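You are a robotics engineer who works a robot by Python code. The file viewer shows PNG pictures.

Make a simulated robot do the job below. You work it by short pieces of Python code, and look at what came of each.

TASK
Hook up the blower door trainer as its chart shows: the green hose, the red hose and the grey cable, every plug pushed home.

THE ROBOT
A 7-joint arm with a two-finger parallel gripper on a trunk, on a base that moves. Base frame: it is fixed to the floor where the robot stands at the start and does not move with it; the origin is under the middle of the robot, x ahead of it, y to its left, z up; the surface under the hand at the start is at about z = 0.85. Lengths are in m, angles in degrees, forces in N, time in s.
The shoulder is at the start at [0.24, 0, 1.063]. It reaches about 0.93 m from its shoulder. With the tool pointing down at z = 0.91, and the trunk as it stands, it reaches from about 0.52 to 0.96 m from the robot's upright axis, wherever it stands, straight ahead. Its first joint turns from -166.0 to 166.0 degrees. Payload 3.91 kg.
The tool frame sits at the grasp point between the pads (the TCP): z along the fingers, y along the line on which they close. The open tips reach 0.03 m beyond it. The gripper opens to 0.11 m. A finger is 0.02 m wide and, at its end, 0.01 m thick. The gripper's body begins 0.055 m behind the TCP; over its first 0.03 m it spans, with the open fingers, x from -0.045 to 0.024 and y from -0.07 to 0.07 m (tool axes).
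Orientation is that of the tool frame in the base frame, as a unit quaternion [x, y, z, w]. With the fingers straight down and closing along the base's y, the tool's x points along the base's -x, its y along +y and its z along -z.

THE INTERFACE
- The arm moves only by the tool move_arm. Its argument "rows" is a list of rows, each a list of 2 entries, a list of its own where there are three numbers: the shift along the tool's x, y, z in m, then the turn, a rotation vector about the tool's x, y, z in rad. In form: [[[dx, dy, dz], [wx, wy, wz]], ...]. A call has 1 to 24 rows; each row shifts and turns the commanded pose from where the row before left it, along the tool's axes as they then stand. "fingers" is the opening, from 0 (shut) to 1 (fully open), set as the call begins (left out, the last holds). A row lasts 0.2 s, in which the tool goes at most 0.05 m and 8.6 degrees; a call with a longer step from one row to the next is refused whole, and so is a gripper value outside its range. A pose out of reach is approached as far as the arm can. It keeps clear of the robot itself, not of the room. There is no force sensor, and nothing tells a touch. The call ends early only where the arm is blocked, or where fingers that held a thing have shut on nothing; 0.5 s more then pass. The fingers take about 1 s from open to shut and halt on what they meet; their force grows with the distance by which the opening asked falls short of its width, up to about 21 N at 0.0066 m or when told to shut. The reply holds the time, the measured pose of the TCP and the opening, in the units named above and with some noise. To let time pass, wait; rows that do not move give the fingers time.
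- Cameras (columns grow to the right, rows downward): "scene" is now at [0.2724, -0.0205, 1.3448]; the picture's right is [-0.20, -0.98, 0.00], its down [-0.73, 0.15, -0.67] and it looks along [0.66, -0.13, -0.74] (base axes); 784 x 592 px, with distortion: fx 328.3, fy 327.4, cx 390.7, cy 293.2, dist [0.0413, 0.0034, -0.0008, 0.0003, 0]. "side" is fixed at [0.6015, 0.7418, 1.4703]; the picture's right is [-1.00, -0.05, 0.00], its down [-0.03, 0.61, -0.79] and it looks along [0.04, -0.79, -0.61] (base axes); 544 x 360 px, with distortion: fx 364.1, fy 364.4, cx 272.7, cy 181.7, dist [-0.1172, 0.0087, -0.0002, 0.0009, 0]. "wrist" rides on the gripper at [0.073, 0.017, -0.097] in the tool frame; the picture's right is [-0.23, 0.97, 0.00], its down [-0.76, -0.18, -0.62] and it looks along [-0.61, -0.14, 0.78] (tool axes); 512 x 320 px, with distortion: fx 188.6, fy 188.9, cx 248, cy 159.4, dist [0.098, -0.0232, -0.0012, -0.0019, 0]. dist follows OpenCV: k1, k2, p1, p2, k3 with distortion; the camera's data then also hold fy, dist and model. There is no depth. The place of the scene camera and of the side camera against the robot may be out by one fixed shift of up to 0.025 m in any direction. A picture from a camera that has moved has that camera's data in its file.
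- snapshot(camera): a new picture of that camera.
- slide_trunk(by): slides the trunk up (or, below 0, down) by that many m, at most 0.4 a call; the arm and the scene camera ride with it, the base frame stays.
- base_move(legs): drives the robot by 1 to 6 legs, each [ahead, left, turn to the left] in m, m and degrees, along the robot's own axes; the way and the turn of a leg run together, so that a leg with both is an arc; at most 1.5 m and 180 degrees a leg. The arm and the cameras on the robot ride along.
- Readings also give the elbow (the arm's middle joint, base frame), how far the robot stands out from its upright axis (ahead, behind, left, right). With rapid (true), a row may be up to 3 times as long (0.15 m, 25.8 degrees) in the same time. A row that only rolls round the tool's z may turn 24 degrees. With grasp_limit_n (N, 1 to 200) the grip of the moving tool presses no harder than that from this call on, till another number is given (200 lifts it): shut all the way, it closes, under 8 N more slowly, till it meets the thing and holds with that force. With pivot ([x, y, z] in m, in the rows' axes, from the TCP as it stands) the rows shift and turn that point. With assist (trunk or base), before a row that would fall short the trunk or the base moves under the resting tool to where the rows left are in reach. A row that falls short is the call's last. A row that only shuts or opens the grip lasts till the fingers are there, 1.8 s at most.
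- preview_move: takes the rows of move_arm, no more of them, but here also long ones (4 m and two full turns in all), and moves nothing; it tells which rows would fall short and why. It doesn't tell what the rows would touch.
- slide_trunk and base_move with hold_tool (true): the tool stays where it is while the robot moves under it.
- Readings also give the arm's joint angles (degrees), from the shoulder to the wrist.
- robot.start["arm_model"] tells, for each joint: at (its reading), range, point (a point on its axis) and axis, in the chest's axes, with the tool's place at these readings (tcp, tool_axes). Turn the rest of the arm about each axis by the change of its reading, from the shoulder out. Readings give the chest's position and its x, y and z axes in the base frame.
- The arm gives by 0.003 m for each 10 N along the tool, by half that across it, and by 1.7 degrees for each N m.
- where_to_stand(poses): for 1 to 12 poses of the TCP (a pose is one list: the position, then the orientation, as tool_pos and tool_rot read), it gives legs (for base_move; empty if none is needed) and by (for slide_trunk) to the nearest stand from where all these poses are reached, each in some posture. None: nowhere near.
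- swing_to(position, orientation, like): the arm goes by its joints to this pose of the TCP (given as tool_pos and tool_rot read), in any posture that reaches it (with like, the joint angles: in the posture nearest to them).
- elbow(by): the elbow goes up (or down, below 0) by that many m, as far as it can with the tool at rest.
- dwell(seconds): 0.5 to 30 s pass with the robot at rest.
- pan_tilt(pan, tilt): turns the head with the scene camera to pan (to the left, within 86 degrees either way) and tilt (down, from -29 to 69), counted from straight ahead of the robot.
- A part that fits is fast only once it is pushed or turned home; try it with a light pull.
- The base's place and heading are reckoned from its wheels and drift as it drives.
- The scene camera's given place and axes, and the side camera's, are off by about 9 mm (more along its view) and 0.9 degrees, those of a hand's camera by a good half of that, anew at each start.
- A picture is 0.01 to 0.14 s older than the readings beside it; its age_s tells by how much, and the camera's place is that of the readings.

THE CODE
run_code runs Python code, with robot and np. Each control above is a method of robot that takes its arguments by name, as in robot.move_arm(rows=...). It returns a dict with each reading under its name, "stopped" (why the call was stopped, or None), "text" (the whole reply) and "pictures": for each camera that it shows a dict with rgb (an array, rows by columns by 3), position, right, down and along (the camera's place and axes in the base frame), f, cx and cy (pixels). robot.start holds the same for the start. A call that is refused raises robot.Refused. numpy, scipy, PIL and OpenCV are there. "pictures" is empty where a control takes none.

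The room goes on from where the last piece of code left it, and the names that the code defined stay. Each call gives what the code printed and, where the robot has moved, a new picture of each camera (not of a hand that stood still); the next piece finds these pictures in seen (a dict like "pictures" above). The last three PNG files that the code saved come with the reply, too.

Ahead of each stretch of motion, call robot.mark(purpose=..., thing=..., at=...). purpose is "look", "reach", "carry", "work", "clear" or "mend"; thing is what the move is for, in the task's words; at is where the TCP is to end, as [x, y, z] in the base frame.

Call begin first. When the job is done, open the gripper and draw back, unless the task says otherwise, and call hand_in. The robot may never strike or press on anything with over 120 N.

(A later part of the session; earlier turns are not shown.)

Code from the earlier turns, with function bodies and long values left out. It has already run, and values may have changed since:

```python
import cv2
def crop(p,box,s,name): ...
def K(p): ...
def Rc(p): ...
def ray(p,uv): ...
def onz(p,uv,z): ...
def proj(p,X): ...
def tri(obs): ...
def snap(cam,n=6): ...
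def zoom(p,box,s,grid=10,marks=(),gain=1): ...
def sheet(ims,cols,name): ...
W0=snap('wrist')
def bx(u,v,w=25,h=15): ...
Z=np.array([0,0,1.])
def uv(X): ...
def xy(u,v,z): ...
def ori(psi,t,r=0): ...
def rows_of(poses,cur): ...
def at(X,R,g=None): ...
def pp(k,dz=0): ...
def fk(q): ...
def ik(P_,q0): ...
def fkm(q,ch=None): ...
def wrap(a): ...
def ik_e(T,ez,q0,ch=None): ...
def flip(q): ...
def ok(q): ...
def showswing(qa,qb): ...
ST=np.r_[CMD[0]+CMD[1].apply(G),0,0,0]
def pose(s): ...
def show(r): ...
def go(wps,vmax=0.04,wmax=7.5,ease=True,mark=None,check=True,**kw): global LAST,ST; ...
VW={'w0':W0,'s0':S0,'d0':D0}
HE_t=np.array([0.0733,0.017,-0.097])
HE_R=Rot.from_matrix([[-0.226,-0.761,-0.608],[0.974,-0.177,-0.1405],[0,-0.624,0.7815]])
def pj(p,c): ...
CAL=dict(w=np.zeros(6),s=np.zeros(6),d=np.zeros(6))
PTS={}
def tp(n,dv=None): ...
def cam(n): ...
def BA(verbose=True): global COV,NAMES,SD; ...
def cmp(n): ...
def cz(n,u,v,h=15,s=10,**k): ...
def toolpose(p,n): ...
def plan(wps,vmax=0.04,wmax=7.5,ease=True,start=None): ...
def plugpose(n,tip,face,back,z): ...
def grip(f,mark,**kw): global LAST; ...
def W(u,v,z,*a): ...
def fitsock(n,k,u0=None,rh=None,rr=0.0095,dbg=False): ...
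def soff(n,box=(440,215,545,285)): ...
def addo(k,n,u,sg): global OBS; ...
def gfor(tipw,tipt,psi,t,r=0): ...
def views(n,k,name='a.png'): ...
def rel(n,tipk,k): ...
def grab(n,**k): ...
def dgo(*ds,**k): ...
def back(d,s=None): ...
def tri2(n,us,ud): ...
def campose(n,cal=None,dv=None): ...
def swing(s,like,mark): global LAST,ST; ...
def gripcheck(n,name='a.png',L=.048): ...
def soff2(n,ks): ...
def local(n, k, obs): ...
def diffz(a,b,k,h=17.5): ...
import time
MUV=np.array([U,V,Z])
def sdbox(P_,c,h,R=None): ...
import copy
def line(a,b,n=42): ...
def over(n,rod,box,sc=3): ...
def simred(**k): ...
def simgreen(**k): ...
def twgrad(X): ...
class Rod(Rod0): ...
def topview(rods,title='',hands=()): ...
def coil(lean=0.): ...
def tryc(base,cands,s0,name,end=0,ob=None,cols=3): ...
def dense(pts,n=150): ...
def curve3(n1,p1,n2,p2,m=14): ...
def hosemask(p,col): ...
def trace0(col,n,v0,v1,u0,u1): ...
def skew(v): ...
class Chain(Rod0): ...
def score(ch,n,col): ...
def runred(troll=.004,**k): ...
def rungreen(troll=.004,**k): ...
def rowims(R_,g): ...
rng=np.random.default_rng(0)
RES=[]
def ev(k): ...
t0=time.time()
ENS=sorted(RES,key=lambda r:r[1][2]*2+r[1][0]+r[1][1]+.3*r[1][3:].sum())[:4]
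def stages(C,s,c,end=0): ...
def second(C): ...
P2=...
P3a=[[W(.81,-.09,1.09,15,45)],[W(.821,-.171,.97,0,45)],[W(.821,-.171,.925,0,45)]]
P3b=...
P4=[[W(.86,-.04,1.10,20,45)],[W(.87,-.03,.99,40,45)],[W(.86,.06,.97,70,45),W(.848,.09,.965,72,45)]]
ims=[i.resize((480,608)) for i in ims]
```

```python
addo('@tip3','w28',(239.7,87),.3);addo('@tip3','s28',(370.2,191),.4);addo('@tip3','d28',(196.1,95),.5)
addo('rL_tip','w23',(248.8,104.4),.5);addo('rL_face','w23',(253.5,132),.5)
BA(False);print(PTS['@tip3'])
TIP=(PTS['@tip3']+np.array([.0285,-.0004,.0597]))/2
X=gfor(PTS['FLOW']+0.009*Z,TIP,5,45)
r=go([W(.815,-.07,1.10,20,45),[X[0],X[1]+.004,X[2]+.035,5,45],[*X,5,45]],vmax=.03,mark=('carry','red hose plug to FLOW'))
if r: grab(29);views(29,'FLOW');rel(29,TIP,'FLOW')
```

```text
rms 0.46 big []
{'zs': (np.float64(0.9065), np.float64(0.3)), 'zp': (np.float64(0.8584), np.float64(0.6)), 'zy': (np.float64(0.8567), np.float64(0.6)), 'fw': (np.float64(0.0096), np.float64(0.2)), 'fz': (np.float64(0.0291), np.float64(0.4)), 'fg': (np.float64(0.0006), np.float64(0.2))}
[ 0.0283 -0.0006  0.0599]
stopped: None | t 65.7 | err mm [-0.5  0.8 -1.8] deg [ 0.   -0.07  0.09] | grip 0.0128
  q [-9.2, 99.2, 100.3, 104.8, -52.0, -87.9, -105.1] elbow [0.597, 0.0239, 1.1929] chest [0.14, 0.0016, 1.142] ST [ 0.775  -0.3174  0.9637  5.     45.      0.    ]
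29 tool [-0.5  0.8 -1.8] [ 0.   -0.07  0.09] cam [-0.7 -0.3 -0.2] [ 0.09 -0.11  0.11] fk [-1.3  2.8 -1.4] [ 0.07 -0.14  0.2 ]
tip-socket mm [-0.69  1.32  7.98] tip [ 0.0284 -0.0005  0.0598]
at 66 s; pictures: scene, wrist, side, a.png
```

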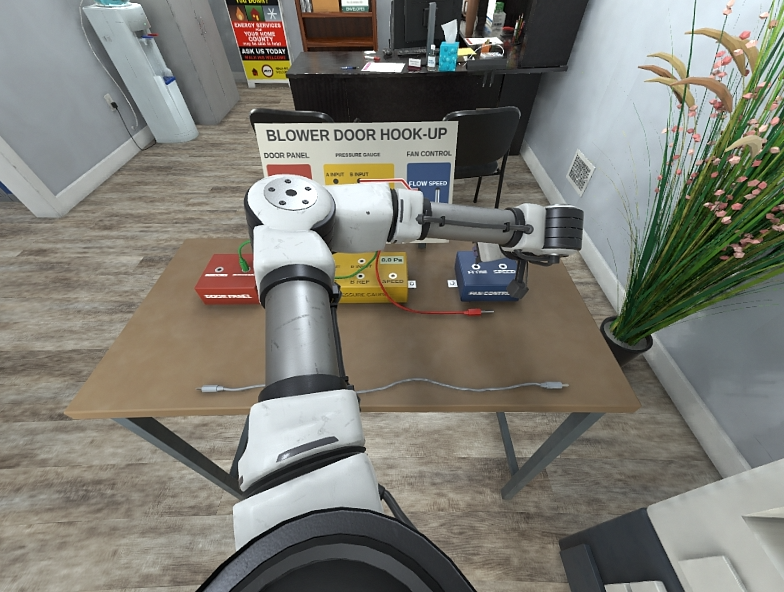

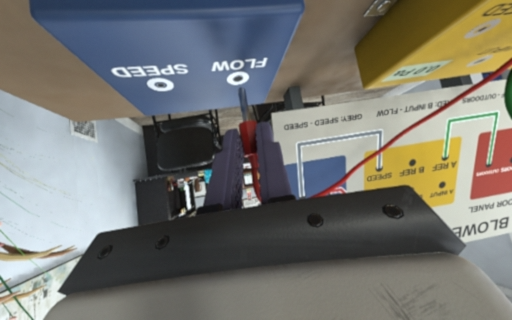

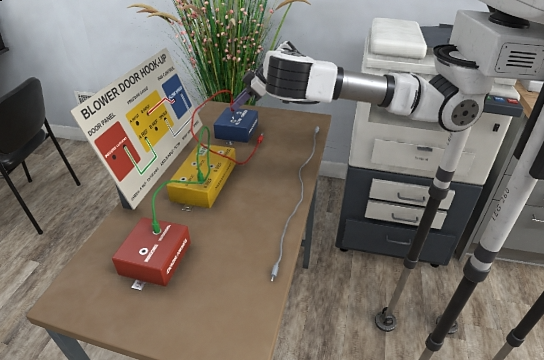

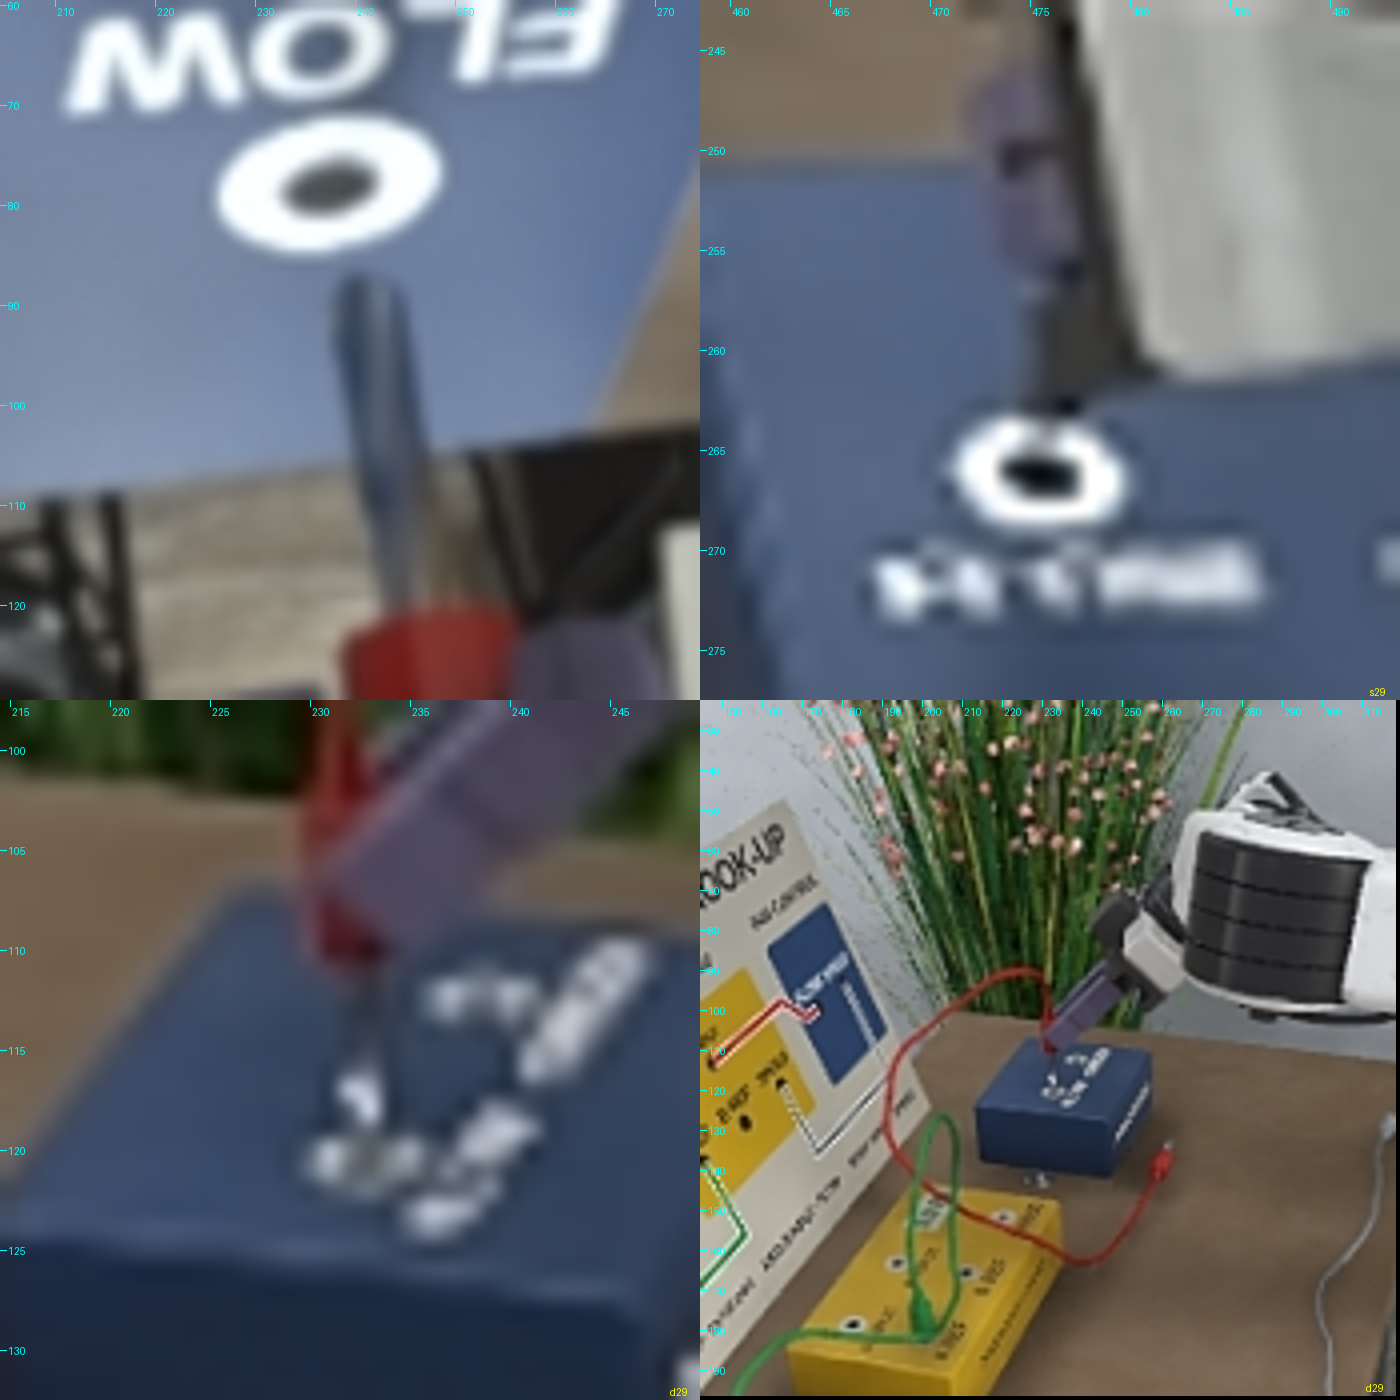

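```python
for k,n in [('FLOW','w29'),('FSP','w29')]: addo(k,n,fitsock(n,k,dbg=True),.2)
def tiptool(u,dist):
    o=HE_t+CAL['w'][:3];Rh=cv2.Rodrigues(CAL['w'][3:])[0]@HE_R.as_matrix();p=dict(W0);p.update(position=o,right=Rh[:,0],down=Rh[:,1],along=Rh[:,2]);return o+ray(p,u)*dist
BA(False)
print([np.linalg.norm(PTS[k]-HE_t-CAL['w'][:3]) for k in ('@tip1','@tip2','@tip3')])
TIP=tiptool((240.9,86.7),.166);rel(29,TIP,'FLOW')
local(29,'FLOW',dict(w=((240.9,86.7),fitsock('w29','FLOW'),.3,.4),d=((232.6,118.8),(232.8,120.7),.25,.6)))
```

```text
w29 FLOW [237.46  78.38] d mm [0.3  0.55 3.86 9.35 0.55] rms 7.7
w29 FSP [160.45  84.58] d mm [0.42 0.79 4.08 9.28 0.63] rms 8.3
rms 0.46 big []
{'zs': (np.float64(0.9066), np.float64(0.3)), 'zp': (np.float64(0.8585), np.float64(0.6)), 'zy': (np.float64(0.8568), np.float64(0.6)), 'fw': (np.float64(0.0096), np.float64(0.2)), 'fz': (np.float64(0.029), np.float64(0.4)), 'fg': (np.float64(0.0006), np.float64(0.2))}
[np.float64(0.16632807882379438), np.float64(0.16735430928058467), np.float64(0.1670715347104612)]
tip-socket mm [-1.75  1.62  8.35] tip [0.0286 0.0003 0.0591]
local [-0.05  1.6   7.48] sd [0.82 0.25 0.54] res [-0.   0.  -0.  -0.1]
at 66 s; pictures: none, as the robot has not moved
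```

```python
r=dgo([.7,-1.6,-3.5],[.7,-1.6,-42.8],vmax=.005,mark=('work','red hose plug into FLOW'))
if r: grab(30);rel(30,TIP,'FLOW');sheet([zoom(VW['w%d'%i],(220,100,275,175),12) for i in (29,30)],2,'b.png')
```

```text
stopped: None | t 68.3 | err mm [-1.3 -0.1  5.3] deg [ 0.3  -0.57  0.33] | grip 0.0128
  q [-7.8, 96.1, 103.8, 103.6, -48.1, -86.8, -107.3] elbow [0.5973, 0.0153, 1.1741] chest [0.1386, 0.0008, 1.1427] ST [ 0.7757 -0.319   0.9209  5.     45.      0.    ]
30 tool [-1.3 -0.1  5.3] [ 0.3  -0.57  0.33] cam [-2.5 -0.3  3.9] [ 0.3  -0.5   0.21] fk [-2.9  0.6  3.7] [ 0.31 -0.53  0.32]
tip-socket mm [ -1.75  -0.21 -28.59] tip [0.0286 0.0003 0.0591]
at 68 s; pictures: scene, wrist, side, b.png
```

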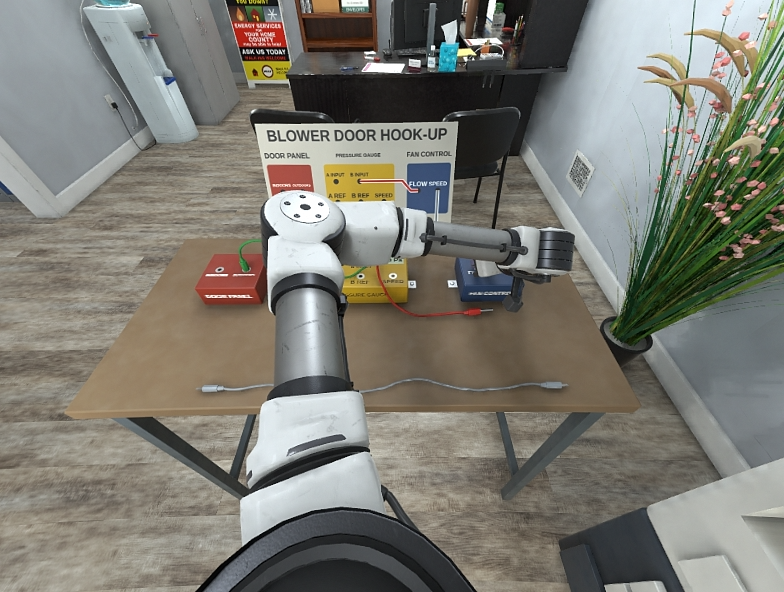

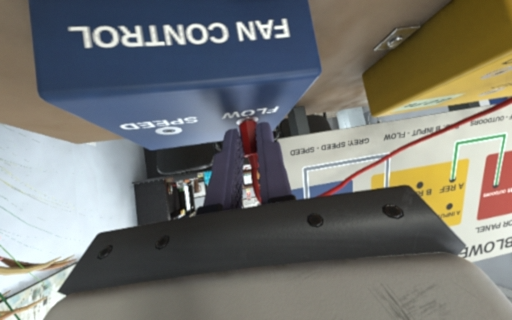

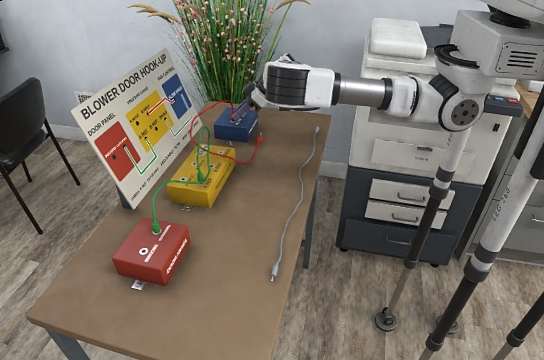

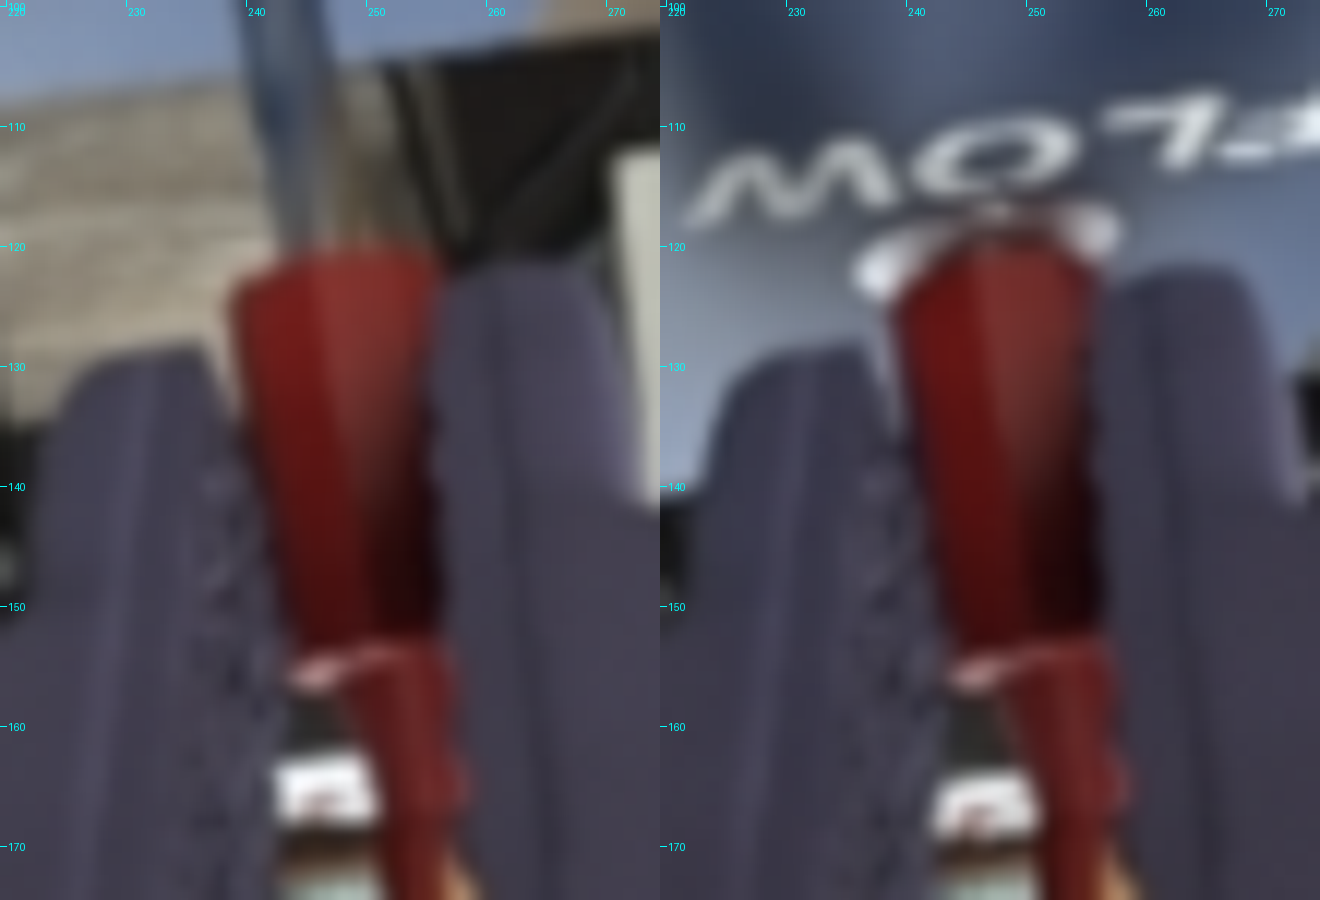

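```python
r=dgo([0.3,0,-3.5],vmax=.002,mark=('work','red hose plug into FLOW'))
if r: grab(31);rel(31,TIP,'FLOW');sheet([zoom(VW['w%d'%i],(220,100,275,175),12) for i in (30,31)],2,'b.png')
```

```text
stopped: None | t 68.9 | err mm [-2.1  0.2  6.9] deg [ 0.19 -0.58  0.28] | grip 0.0128
  q [-7.8, 95.9, 103.9, 103.4, -47.9, -86.7, -107.2] elbow [0.6023, 0.0137, 1.1687] chest [0.1382, 0.0009, 1.1428] ST [ 0.776  -0.319   0.9174  5.     45.      0.    ]
31 tool [-2.1  0.2  6.9] [ 0.19 -0.58  0.28] cam [-2.4 -1.9  5.1] [ 0.35 -0.53  0.37] fk [-2.5  1.   5.6] [ 0.36 -0.53  0.33]
tip-socket mm [ -1.54  -0.46 -30.5 ] tip [0.0286 0.0003 0.0591]
at 69 s; pictures: scene, wrist, side, b.png
```

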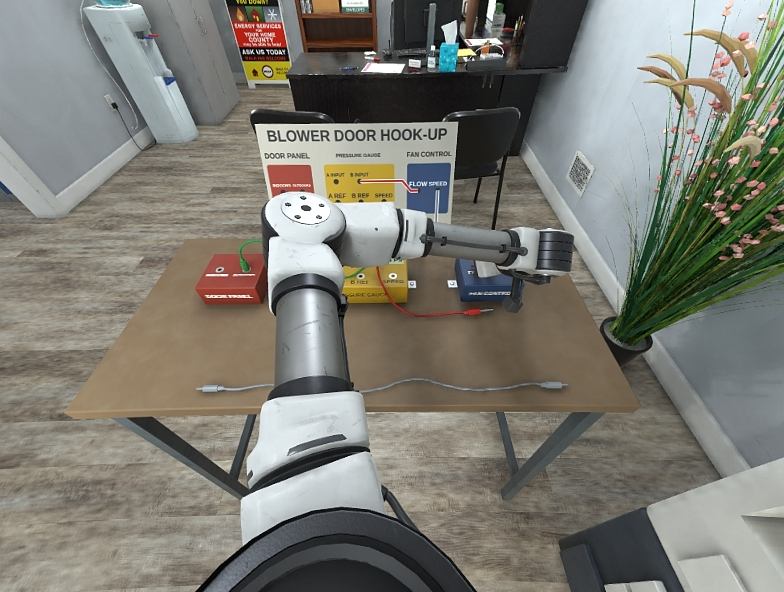

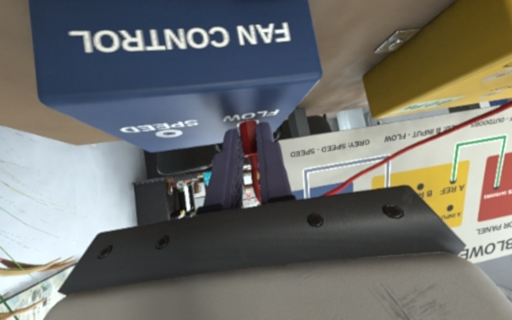

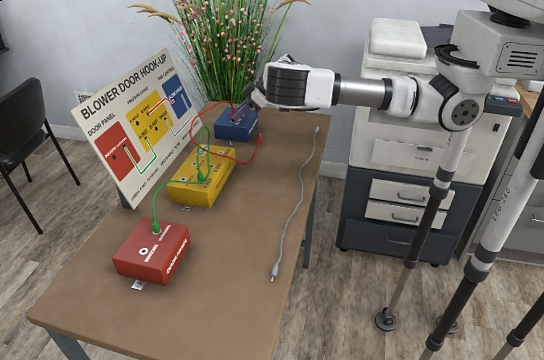

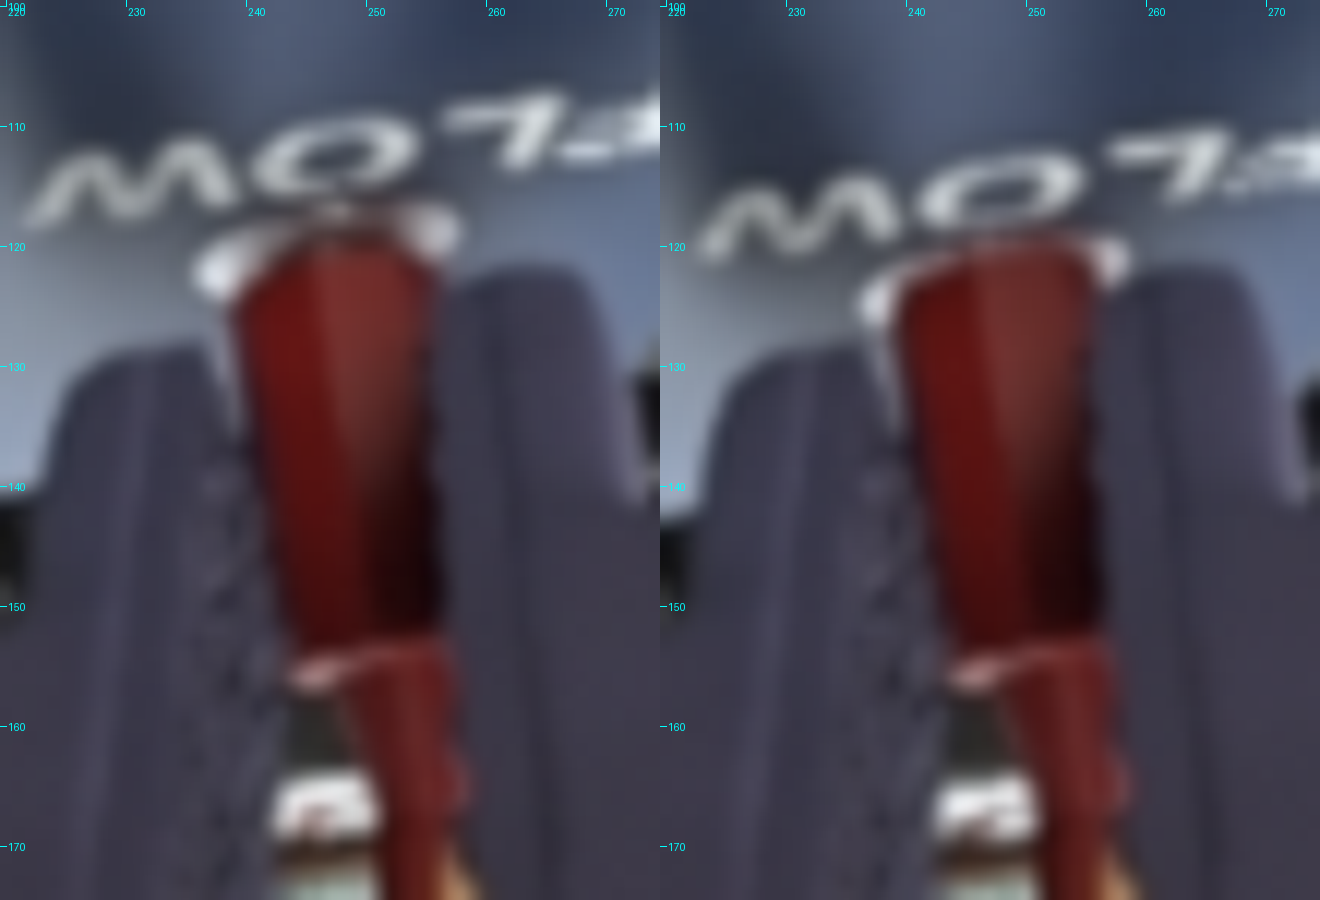

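```python
r=dgo([0,0,8],vmax=.004,mark=('work','light pull on red plug in FLOW'))
if r: grab(32);rel(32,TIP,'FLOW');sheet([zoom(VW['w%d'%i],(220,100,275,175),12) for i in (31,32)],2,'b.png')
sheet([zoom(VW['s32'],(430,280,510,330),12),zoom(VW['d32'],(235,115,280,165),12)],2,'a.png')
```

```text
stopped: None | t 69.5 | err mm [-1.9  0.2 -1. ] deg [ 0.33 -0.21  0.22] | grip 0.0128
  q [-8.0, 95.9, 103.6, 103.6, -48.2, -86.7, -107.0] elbow [0.601, 0.0149, 1.1719] chest [0.1391, 0.0006, 1.143] ST [ 0.776  -0.319   0.9254  5.     45.      0.    ]
32 tool [-1.9  0.2 -1. ] [ 0.33 -0.21  0.22] cam [-1.4 -1.6  0.1] [ 0.36 -0.24  0.24] fk [-2.6  1.  -1.1] [ 0.24 -0.22  0.24]
tip-socket mm [ -1.55  -0.48 -29.39] tip [0.0286 0.0003 0.0591]
at 70 s; pictures: scene, wrist, side, b.png, a.png
```

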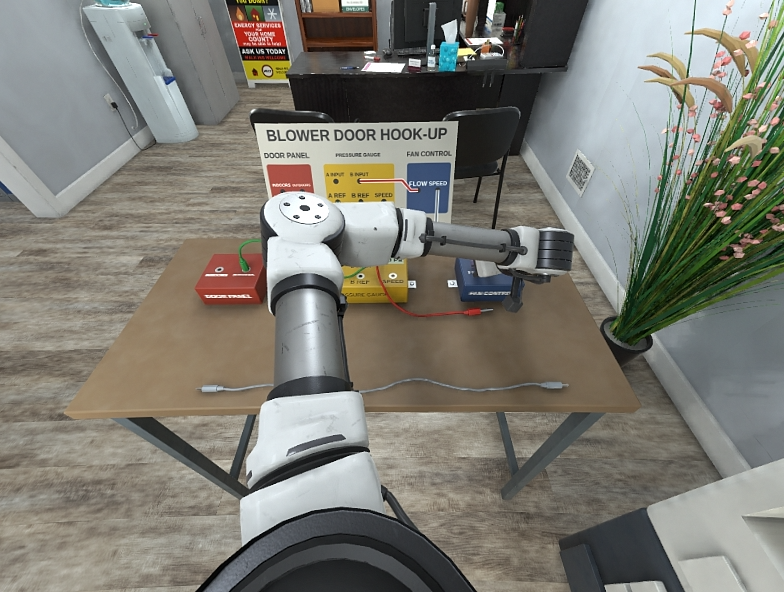

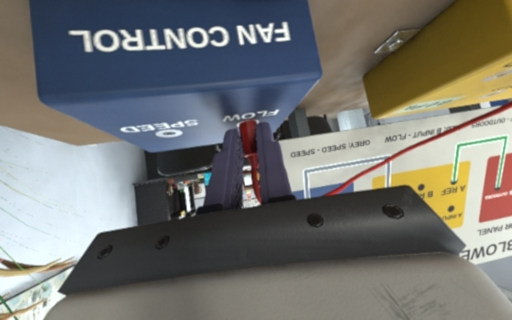

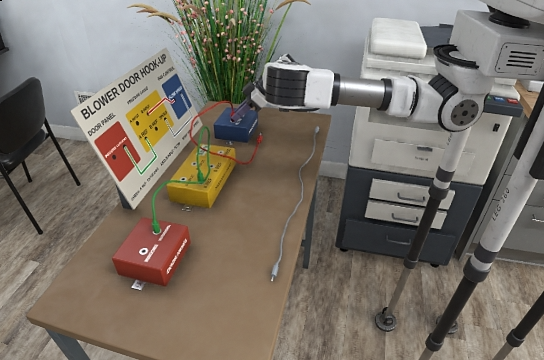

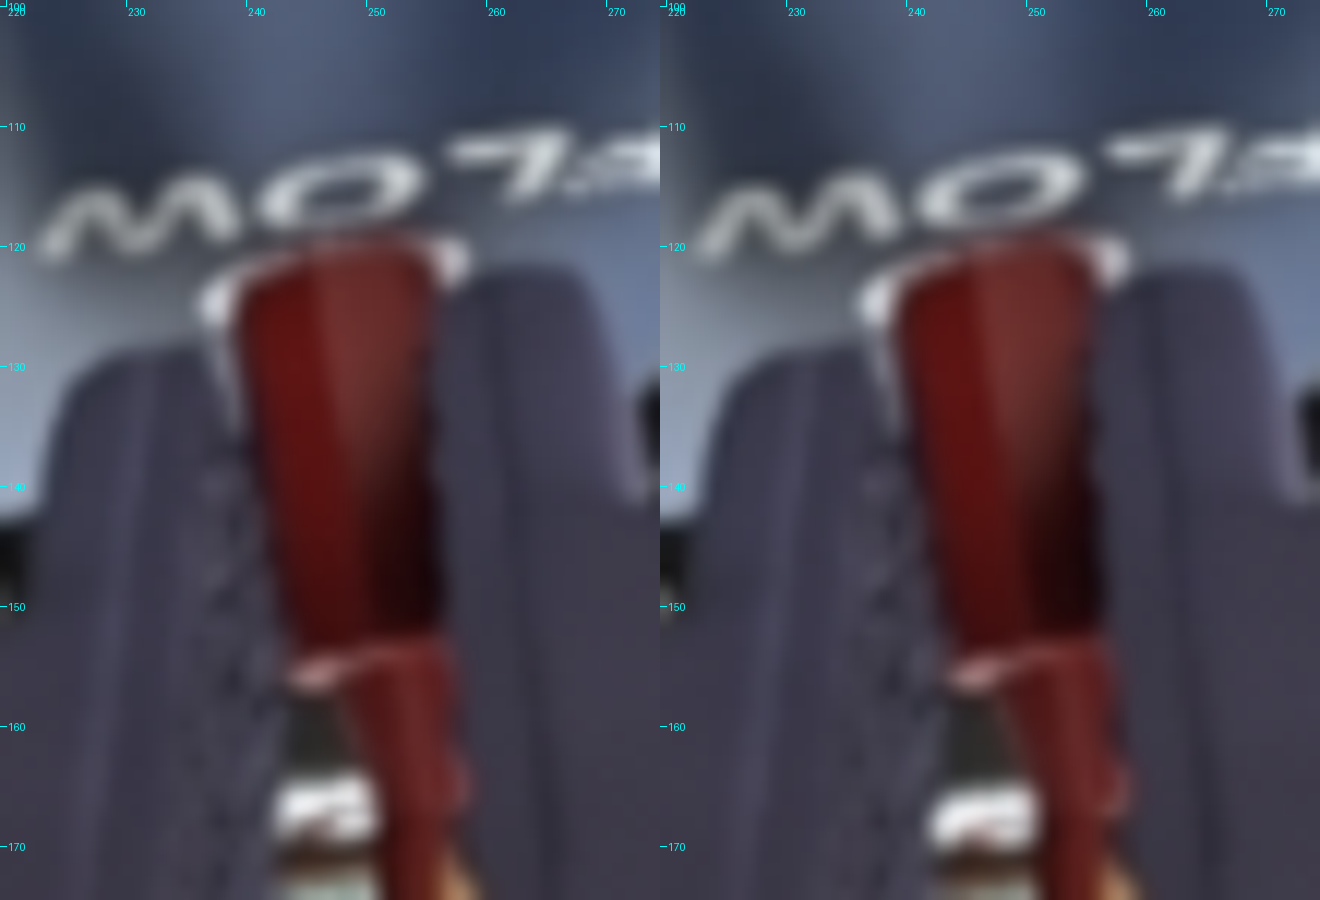

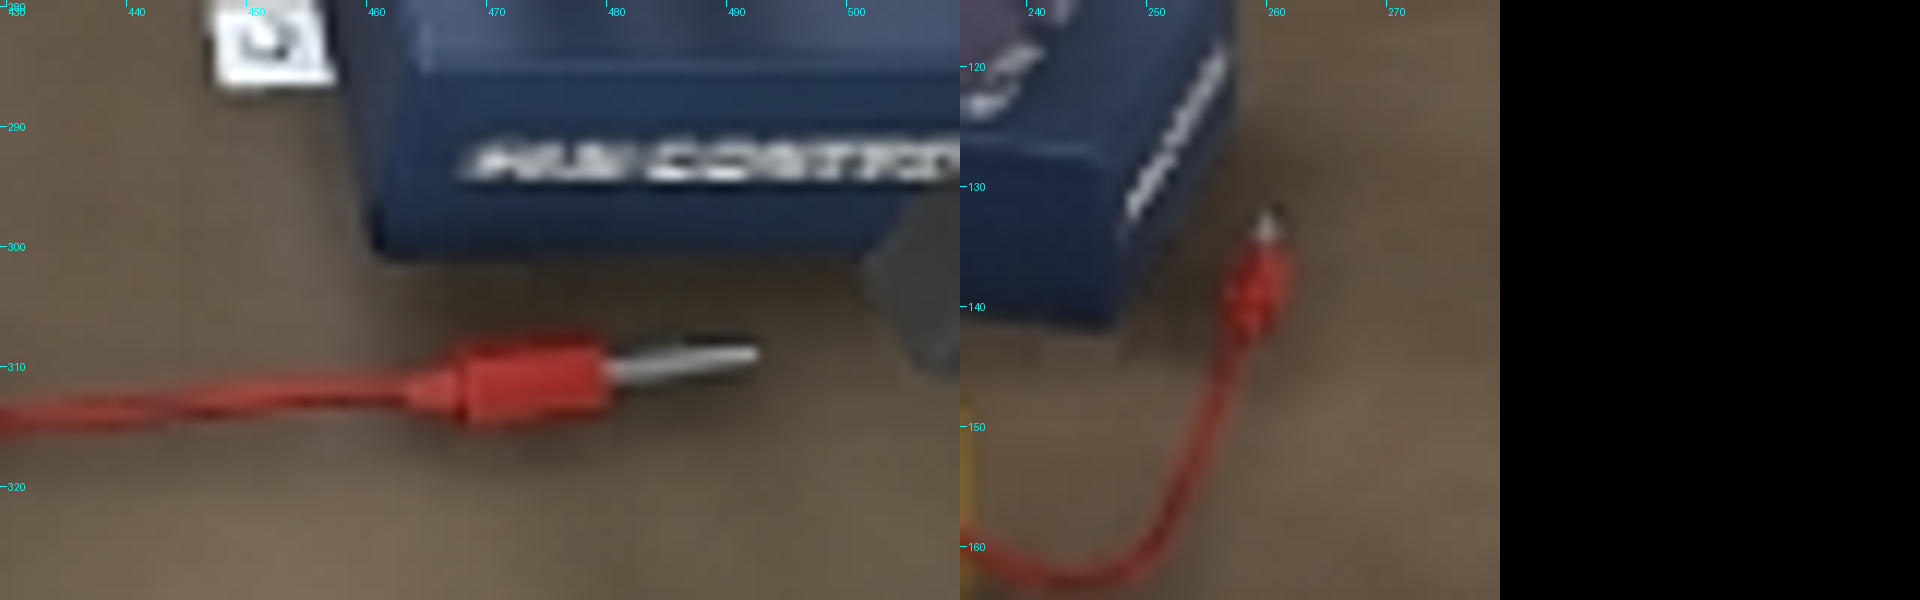

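```python
a,d,psi=plugpose('s32',(492.8,308.6),(479.7,310.1),(467.3,311.5),.8585);X=a+.019*d;print(uv(X))
grip(0.22,('clear','red hose plug in FLOW'))
r=go([[*back(.04)],W(.745,-.175,.985,25,25),[X[0]-.006,X[1],.965,72,-28],[X[0],X[1],.915,psi,-45]],vmax=.03,mark=('reach','second red hose plug'))
if r: grab(33);gripcheck(33)
```

```text
tip [ 0.6858 -0.3316  0.8585] face [ 0.6875 -0.3022  0.8585] back [ 0.6892 -0.2746  0.8585] psi 86.56940885503867 pin 0.0294 body 0.0277
[ 0.7287 -0.153   0.8585]
stopped: None | t 70.3 | err mm [-0.1 -0.6 -0.5] deg [ 0.04  0.14 -0.02] | grip 0.0238
  q [-8.2, 95.9, 103.3, 103.4, -48.5, -86.3, -106.5] elbow [0.6, 0.0178, 1.1739] chest [0.1392, 0.0004, 1.1432] ST [ 0.776  -0.319   0.9254  5.     45.      0.    ]
stopped: None | t 74.6 | err mm [ 0.5  1.2 -0. ] deg [-0.19 -0.06 -0.32] | grip 0.0238
  q [-37.8, 60.8, 77.1, 108.3, -87.3, -70.4, -149.1] elbow [0.5133, 0.168, 0.9741] chest [0.1409, -0.0004, 1.1428] ST [  0.6886  -0.2833   0.915   86.5694 -45.       0.    ]
33 tool [ 0.5  1.2 -0. ] [-0.19 -0.06 -0.32] cam [-0.4  2.3  0.2] [-0.24 -0.19 -0.25] fk [1.5 0.7 0.1] [-0.18 -0.17 -0.08]
at 75 s; pictures: scene, wrist, side, a.png
```

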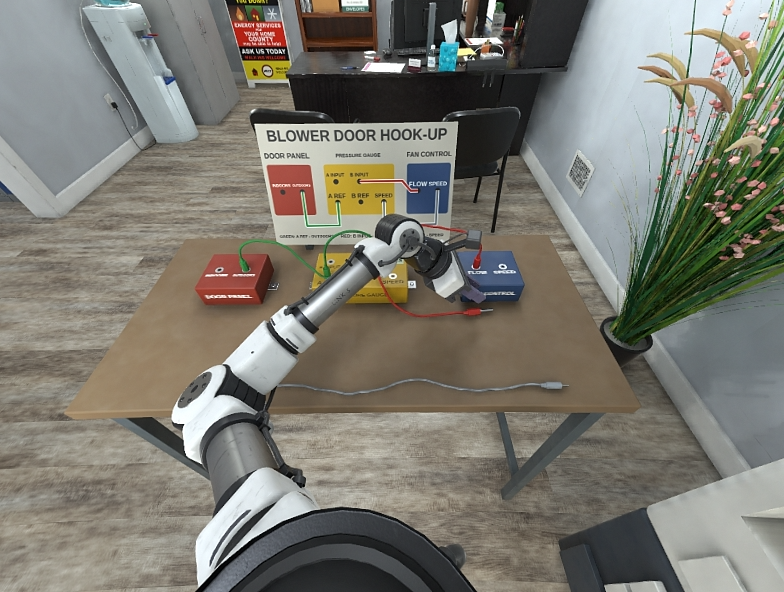

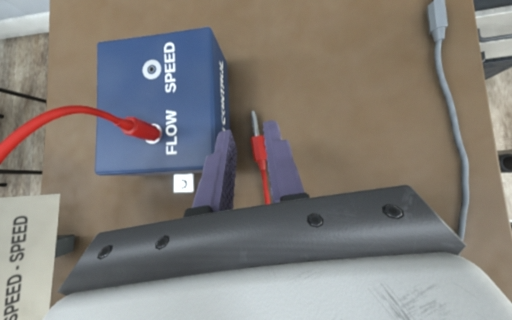

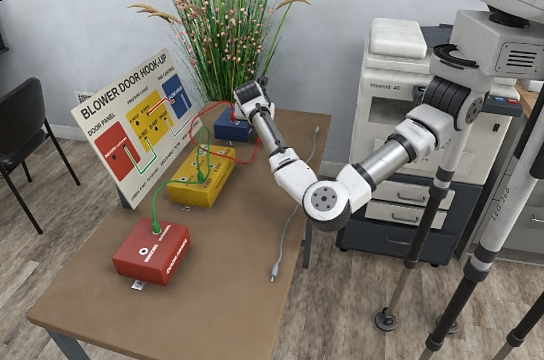

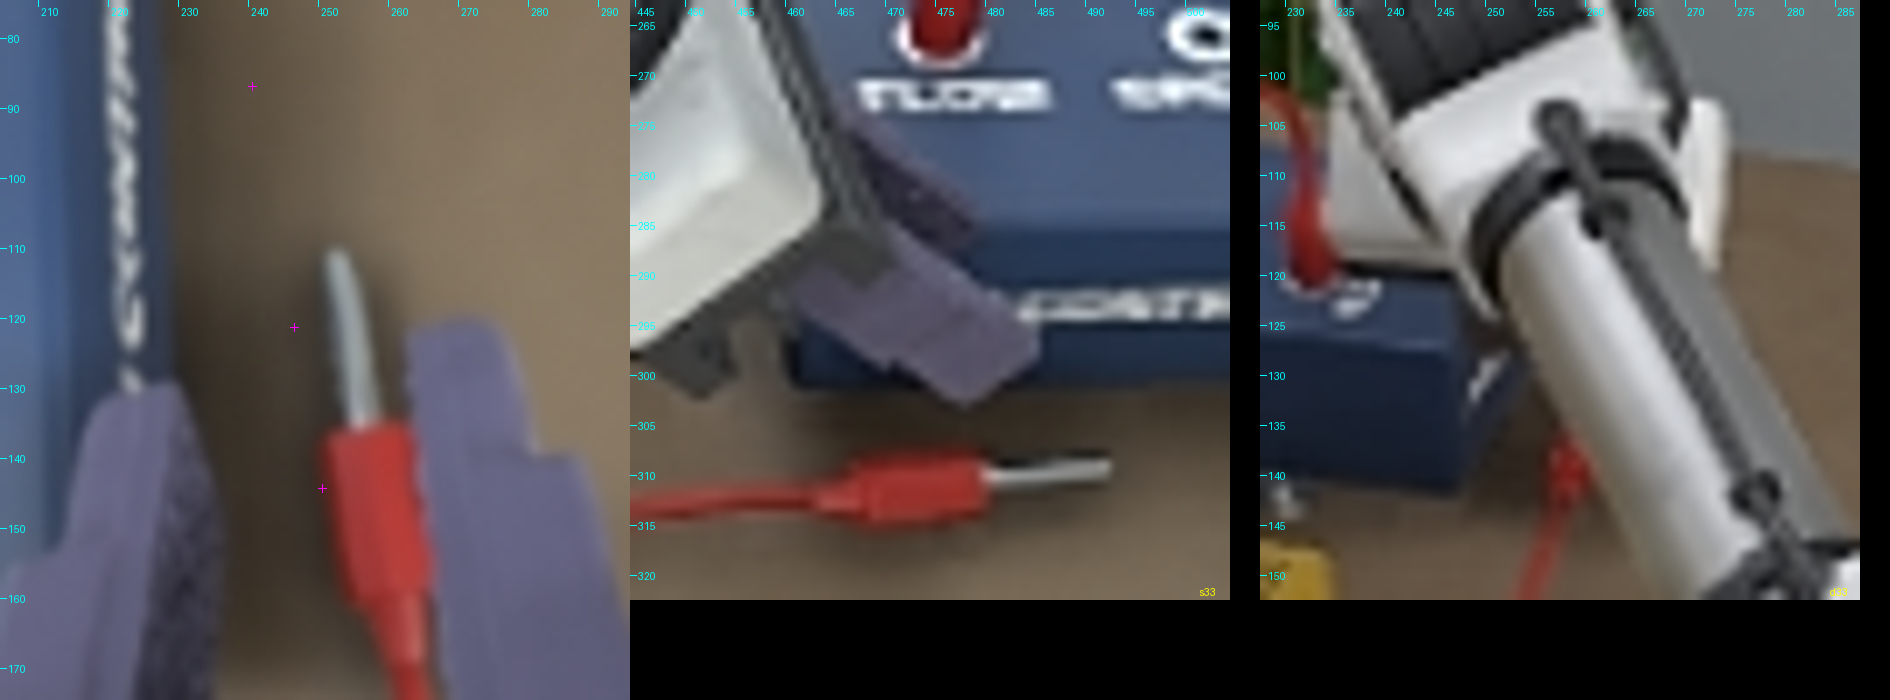

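```python
c=cam('w33')
print('box',uv(onz(c,(229.5,63),.851)),uv(onz(c,(230,125),.851)),uv(onz(c,(210.5,27),.906)),uv(onz(c,(96,174),.906)),uv(onz(c,(170,173),.906)))
a,d,psi=plugpose('w33',(252.5,110),(257,135.7),(261.2,159.7),.8585);X=a+.019*d;print(uv(X))
T=pose(np.r_[X[:2],.858,psi,-45,0])
for nm,p_ in dict(tip=[.01,-.022,.03],thick=[.01,-.029,.008],railU=[.022,-.057,-.055],railL=[-.022,-.057,-.055],body=[-.024,-.06,-.107]).items(): print(nm,uv(T[0]+T[1].apply(p_)))
robot.mark(purpose='reach',thing='second red hose plug',at=pose(ST)[0].tolist())
LAST=robot.elbow(by=0.13);show(LAST)
```

```text
box [ 0.7585 -0.2629  0.851 ] [ 0.7615 -0.1887  0.851 ] [ 0.7609 -0.2613  0.906 ] [ 0.8735 -0.137   0.906 ] [ 0.8032 -0.1337  0.906 ]
tip [ 0.6843 -0.331   0.8585] face [ 0.6863 -0.3016  0.8585] back [ 0.6881 -0.2748  0.8585] psi 86.13545583369911 pin 0.0295 body 0.0269
[ 0.7275 -0.1527  0.8585]
tip [ 0.751  -0.1642  0.8658]
thick [ 0.7562 -0.1479  0.8813]
railU [ 0.7798 -0.1088  0.9344]
railL [ 0.7762 -0.0779  0.9033]
body [ 0.7748 -0.0397  0.9386]
stopped: None | t 75.8 | err mm [0.6 0.9 0.1] deg [-0.08 -0.1  -0.21] | grip 0.0238
  q [-39.5, 83.7, 94.5, 108.3, -105.8, -47.7, -146.1] elbow [0.5394, 0.2004, 1.1009] chest [0.1408, -0.0004, 1.1423] ST [  0.6886  -0.2833   0.915   86.5694 -45.       0.    ]
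at 76 s; pictures: scene, wrist, side
```

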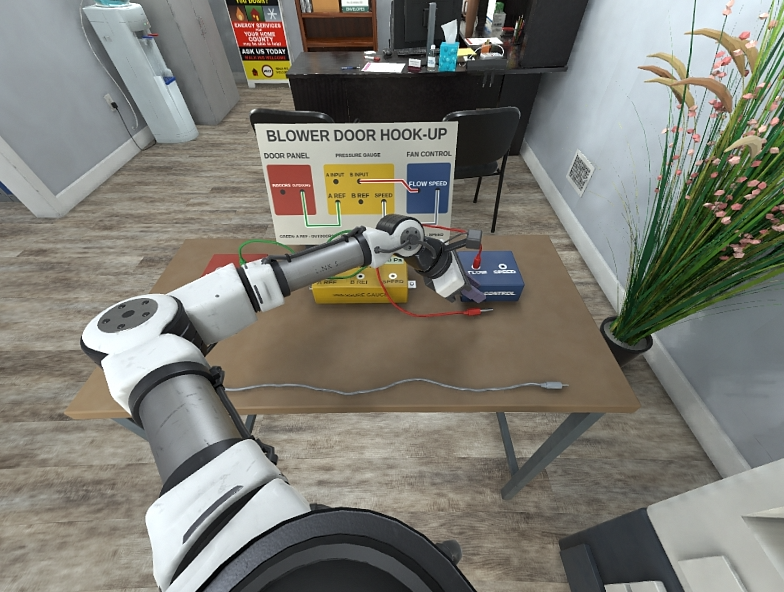

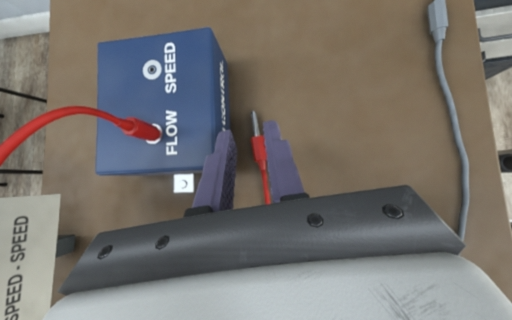

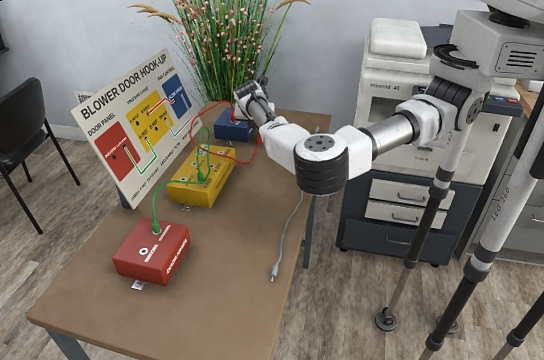

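```python
Xc=X+[-.0012,-.001,0]
r=go([[Xc[0],Xc[1],.90,psi,-45],[Xc[0],Xc[1],.858,psi,-45]],vmax=.015,mark=('reach','second red hose plug'))
grab(34,cams=('wrist',))
assert abs(LAST['tool_pos'][2]-pose(ST)[0][2])<.0025
grip(0,('reach','second red hose plug'));grab(35);gripcheck(35)
```

```text
stopped: None | t 77.2 | err mm [ 0.8 -0.   0.7] deg [-0.08 -0.16  0.08] | grip 0.0238
  q [-39.2, 79.1, 99.4, 106.4, -101.7, -44.6, -143.5] elbow [0.5336, 0.1982, 1.0673] chest [0.1404, -0.0002, 1.1429] ST [  0.6863  -0.2837   0.858   86.1355 -45.       0.    ]
34 tool [ 0.8 -0.   0.7] [-0.08 -0.16  0.08] cam [-0.5  0.6  0.6] [-0.24 -0.28  0.16] fk [ 0.9 -0.5  0.4] [-0.16 -0.21  0.25]
stopped: None | t 78.0 | err mm [ 0.9 -0.   0.6] deg [-0.11 -0.17 -0.36] | grip 0.013
  q [-39.1, 78.9, 99.2, 106.1, -102.1, -45.1, -142.7] elbow [0.5364, 0.1945, 1.0688] chest [0.1404, -0.0002, 1.1429] ST [  0.6863  -0.2837   0.858   86.1355 -45.       0.    ]
35 tool [ 0.9 -0.   0.6] [-0.11 -0.17 -0.36] cam [-0.1  0.7  0.6] [-0.23 -0.26 -0.34] fk [ 1.  -0.6  0.3] [-0.13 -0.19 -0.26]
at 78 s; pictures: scene, wrist, side, a.png
```

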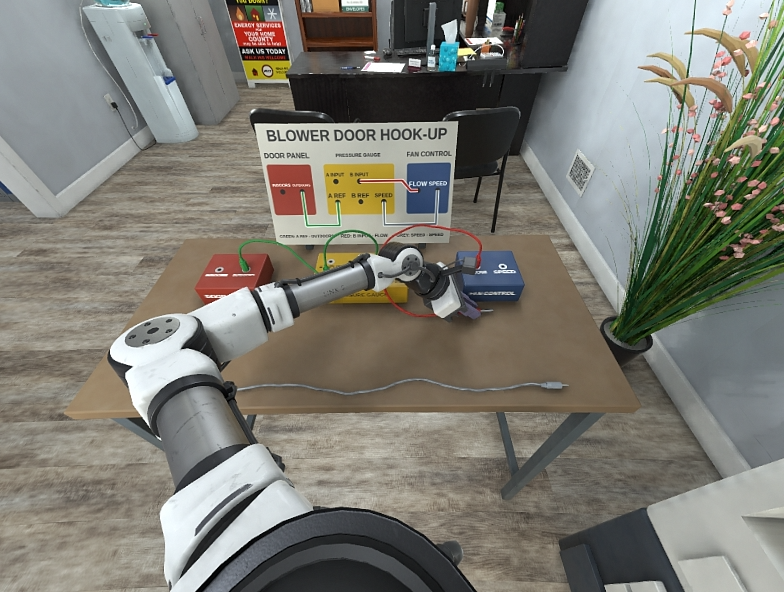

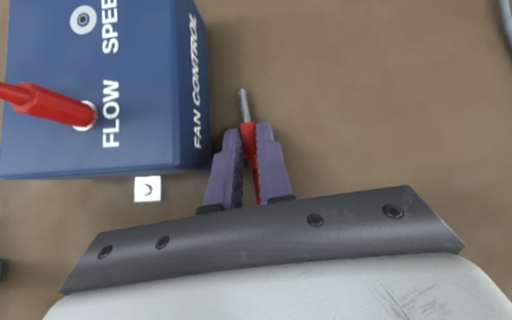

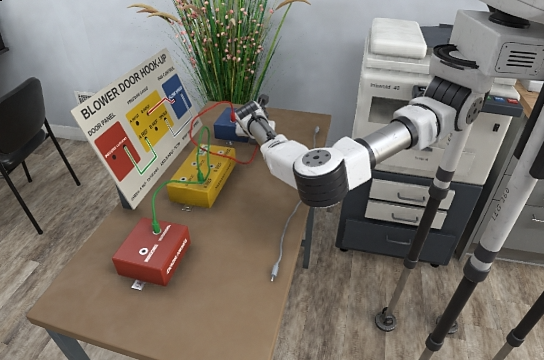

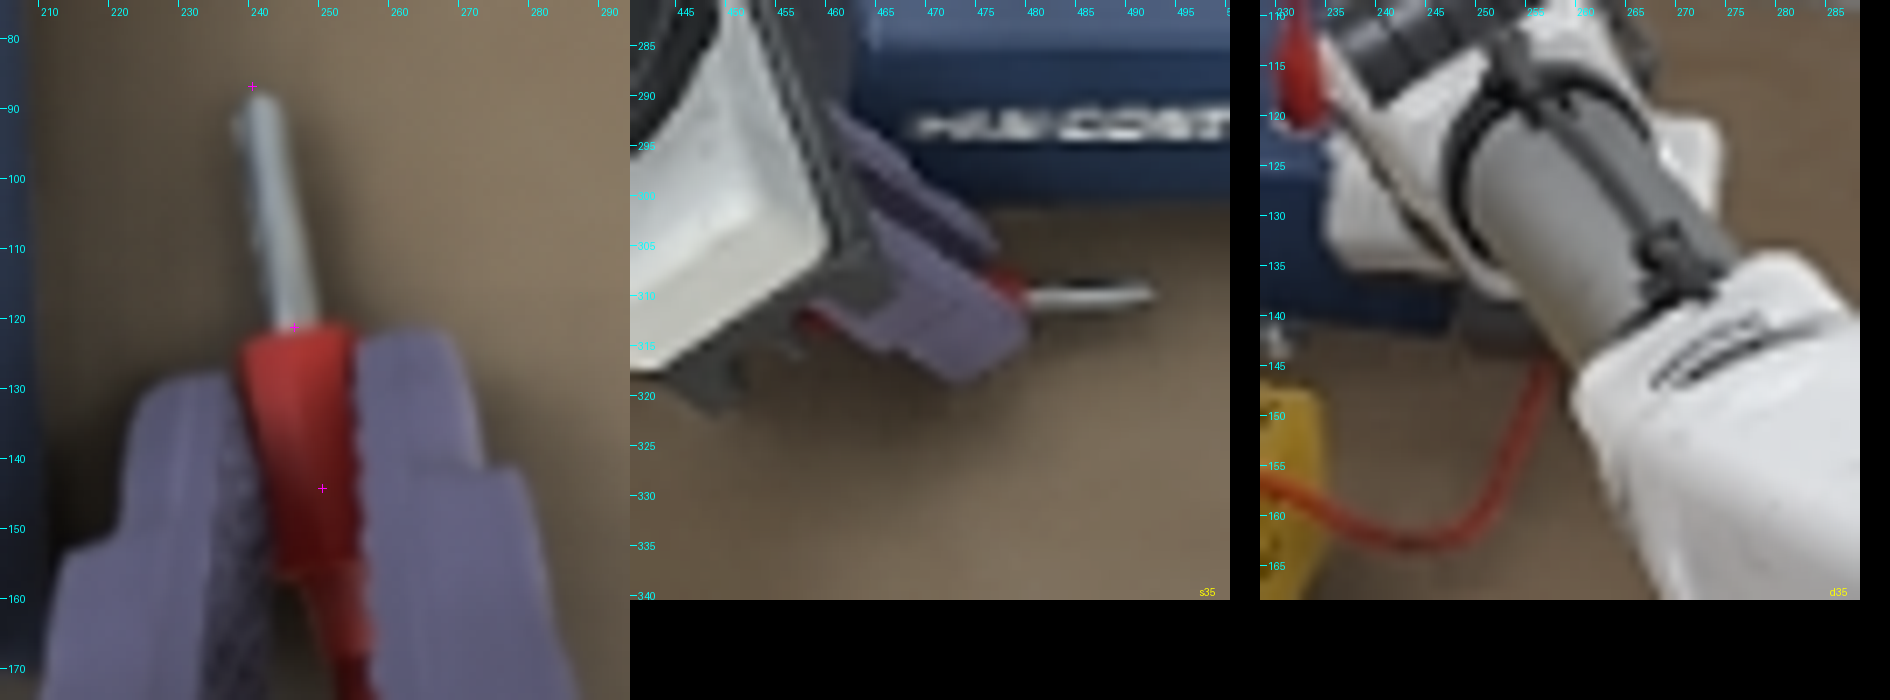

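```python
r=go([W(.722,-.148,.925,84,-41),W(.705,-.04,1.07,68,15),W(.775,.10,1.10,50,45)],vmax=.035,mark=('carry','second red hose plug to B INPUT'))
if r:
    grab(36)
    sheet([zoom(VW['s36'],(290,120,540,340),4),zoom(VW['d36'],(140,20,310,240),4),zoom(VW['w36'],(205,75,295,175),8)],2,'a.png')
```

```text
stopped: None | t 81.7 | err mm [-1.2 -1.3  2.5] deg [ 0.2  -0.06  0.  ] | grip 0.013
  q [-34.8, 116.7, 91.5, 107.8, -76.3, -104.3, -118.8] elbow [0.5242, 0.1553, 1.3023] chest [0.1412, 0.0001, 1.1421] ST [ 0.7802 -0.0429  1.1    50.     45.      0.    ]
36 tool [-1.2 -1.3  2.5] [ 0.2  -0.06  0.  ] cam [-0.2 -1.1  2. ] [0.21 0.03 0.05] fk [ 1.4 -0.2  1.8] [0.25 0.01 0.13]
at 82 s; pictures: scene, wrist, side, a.png
```

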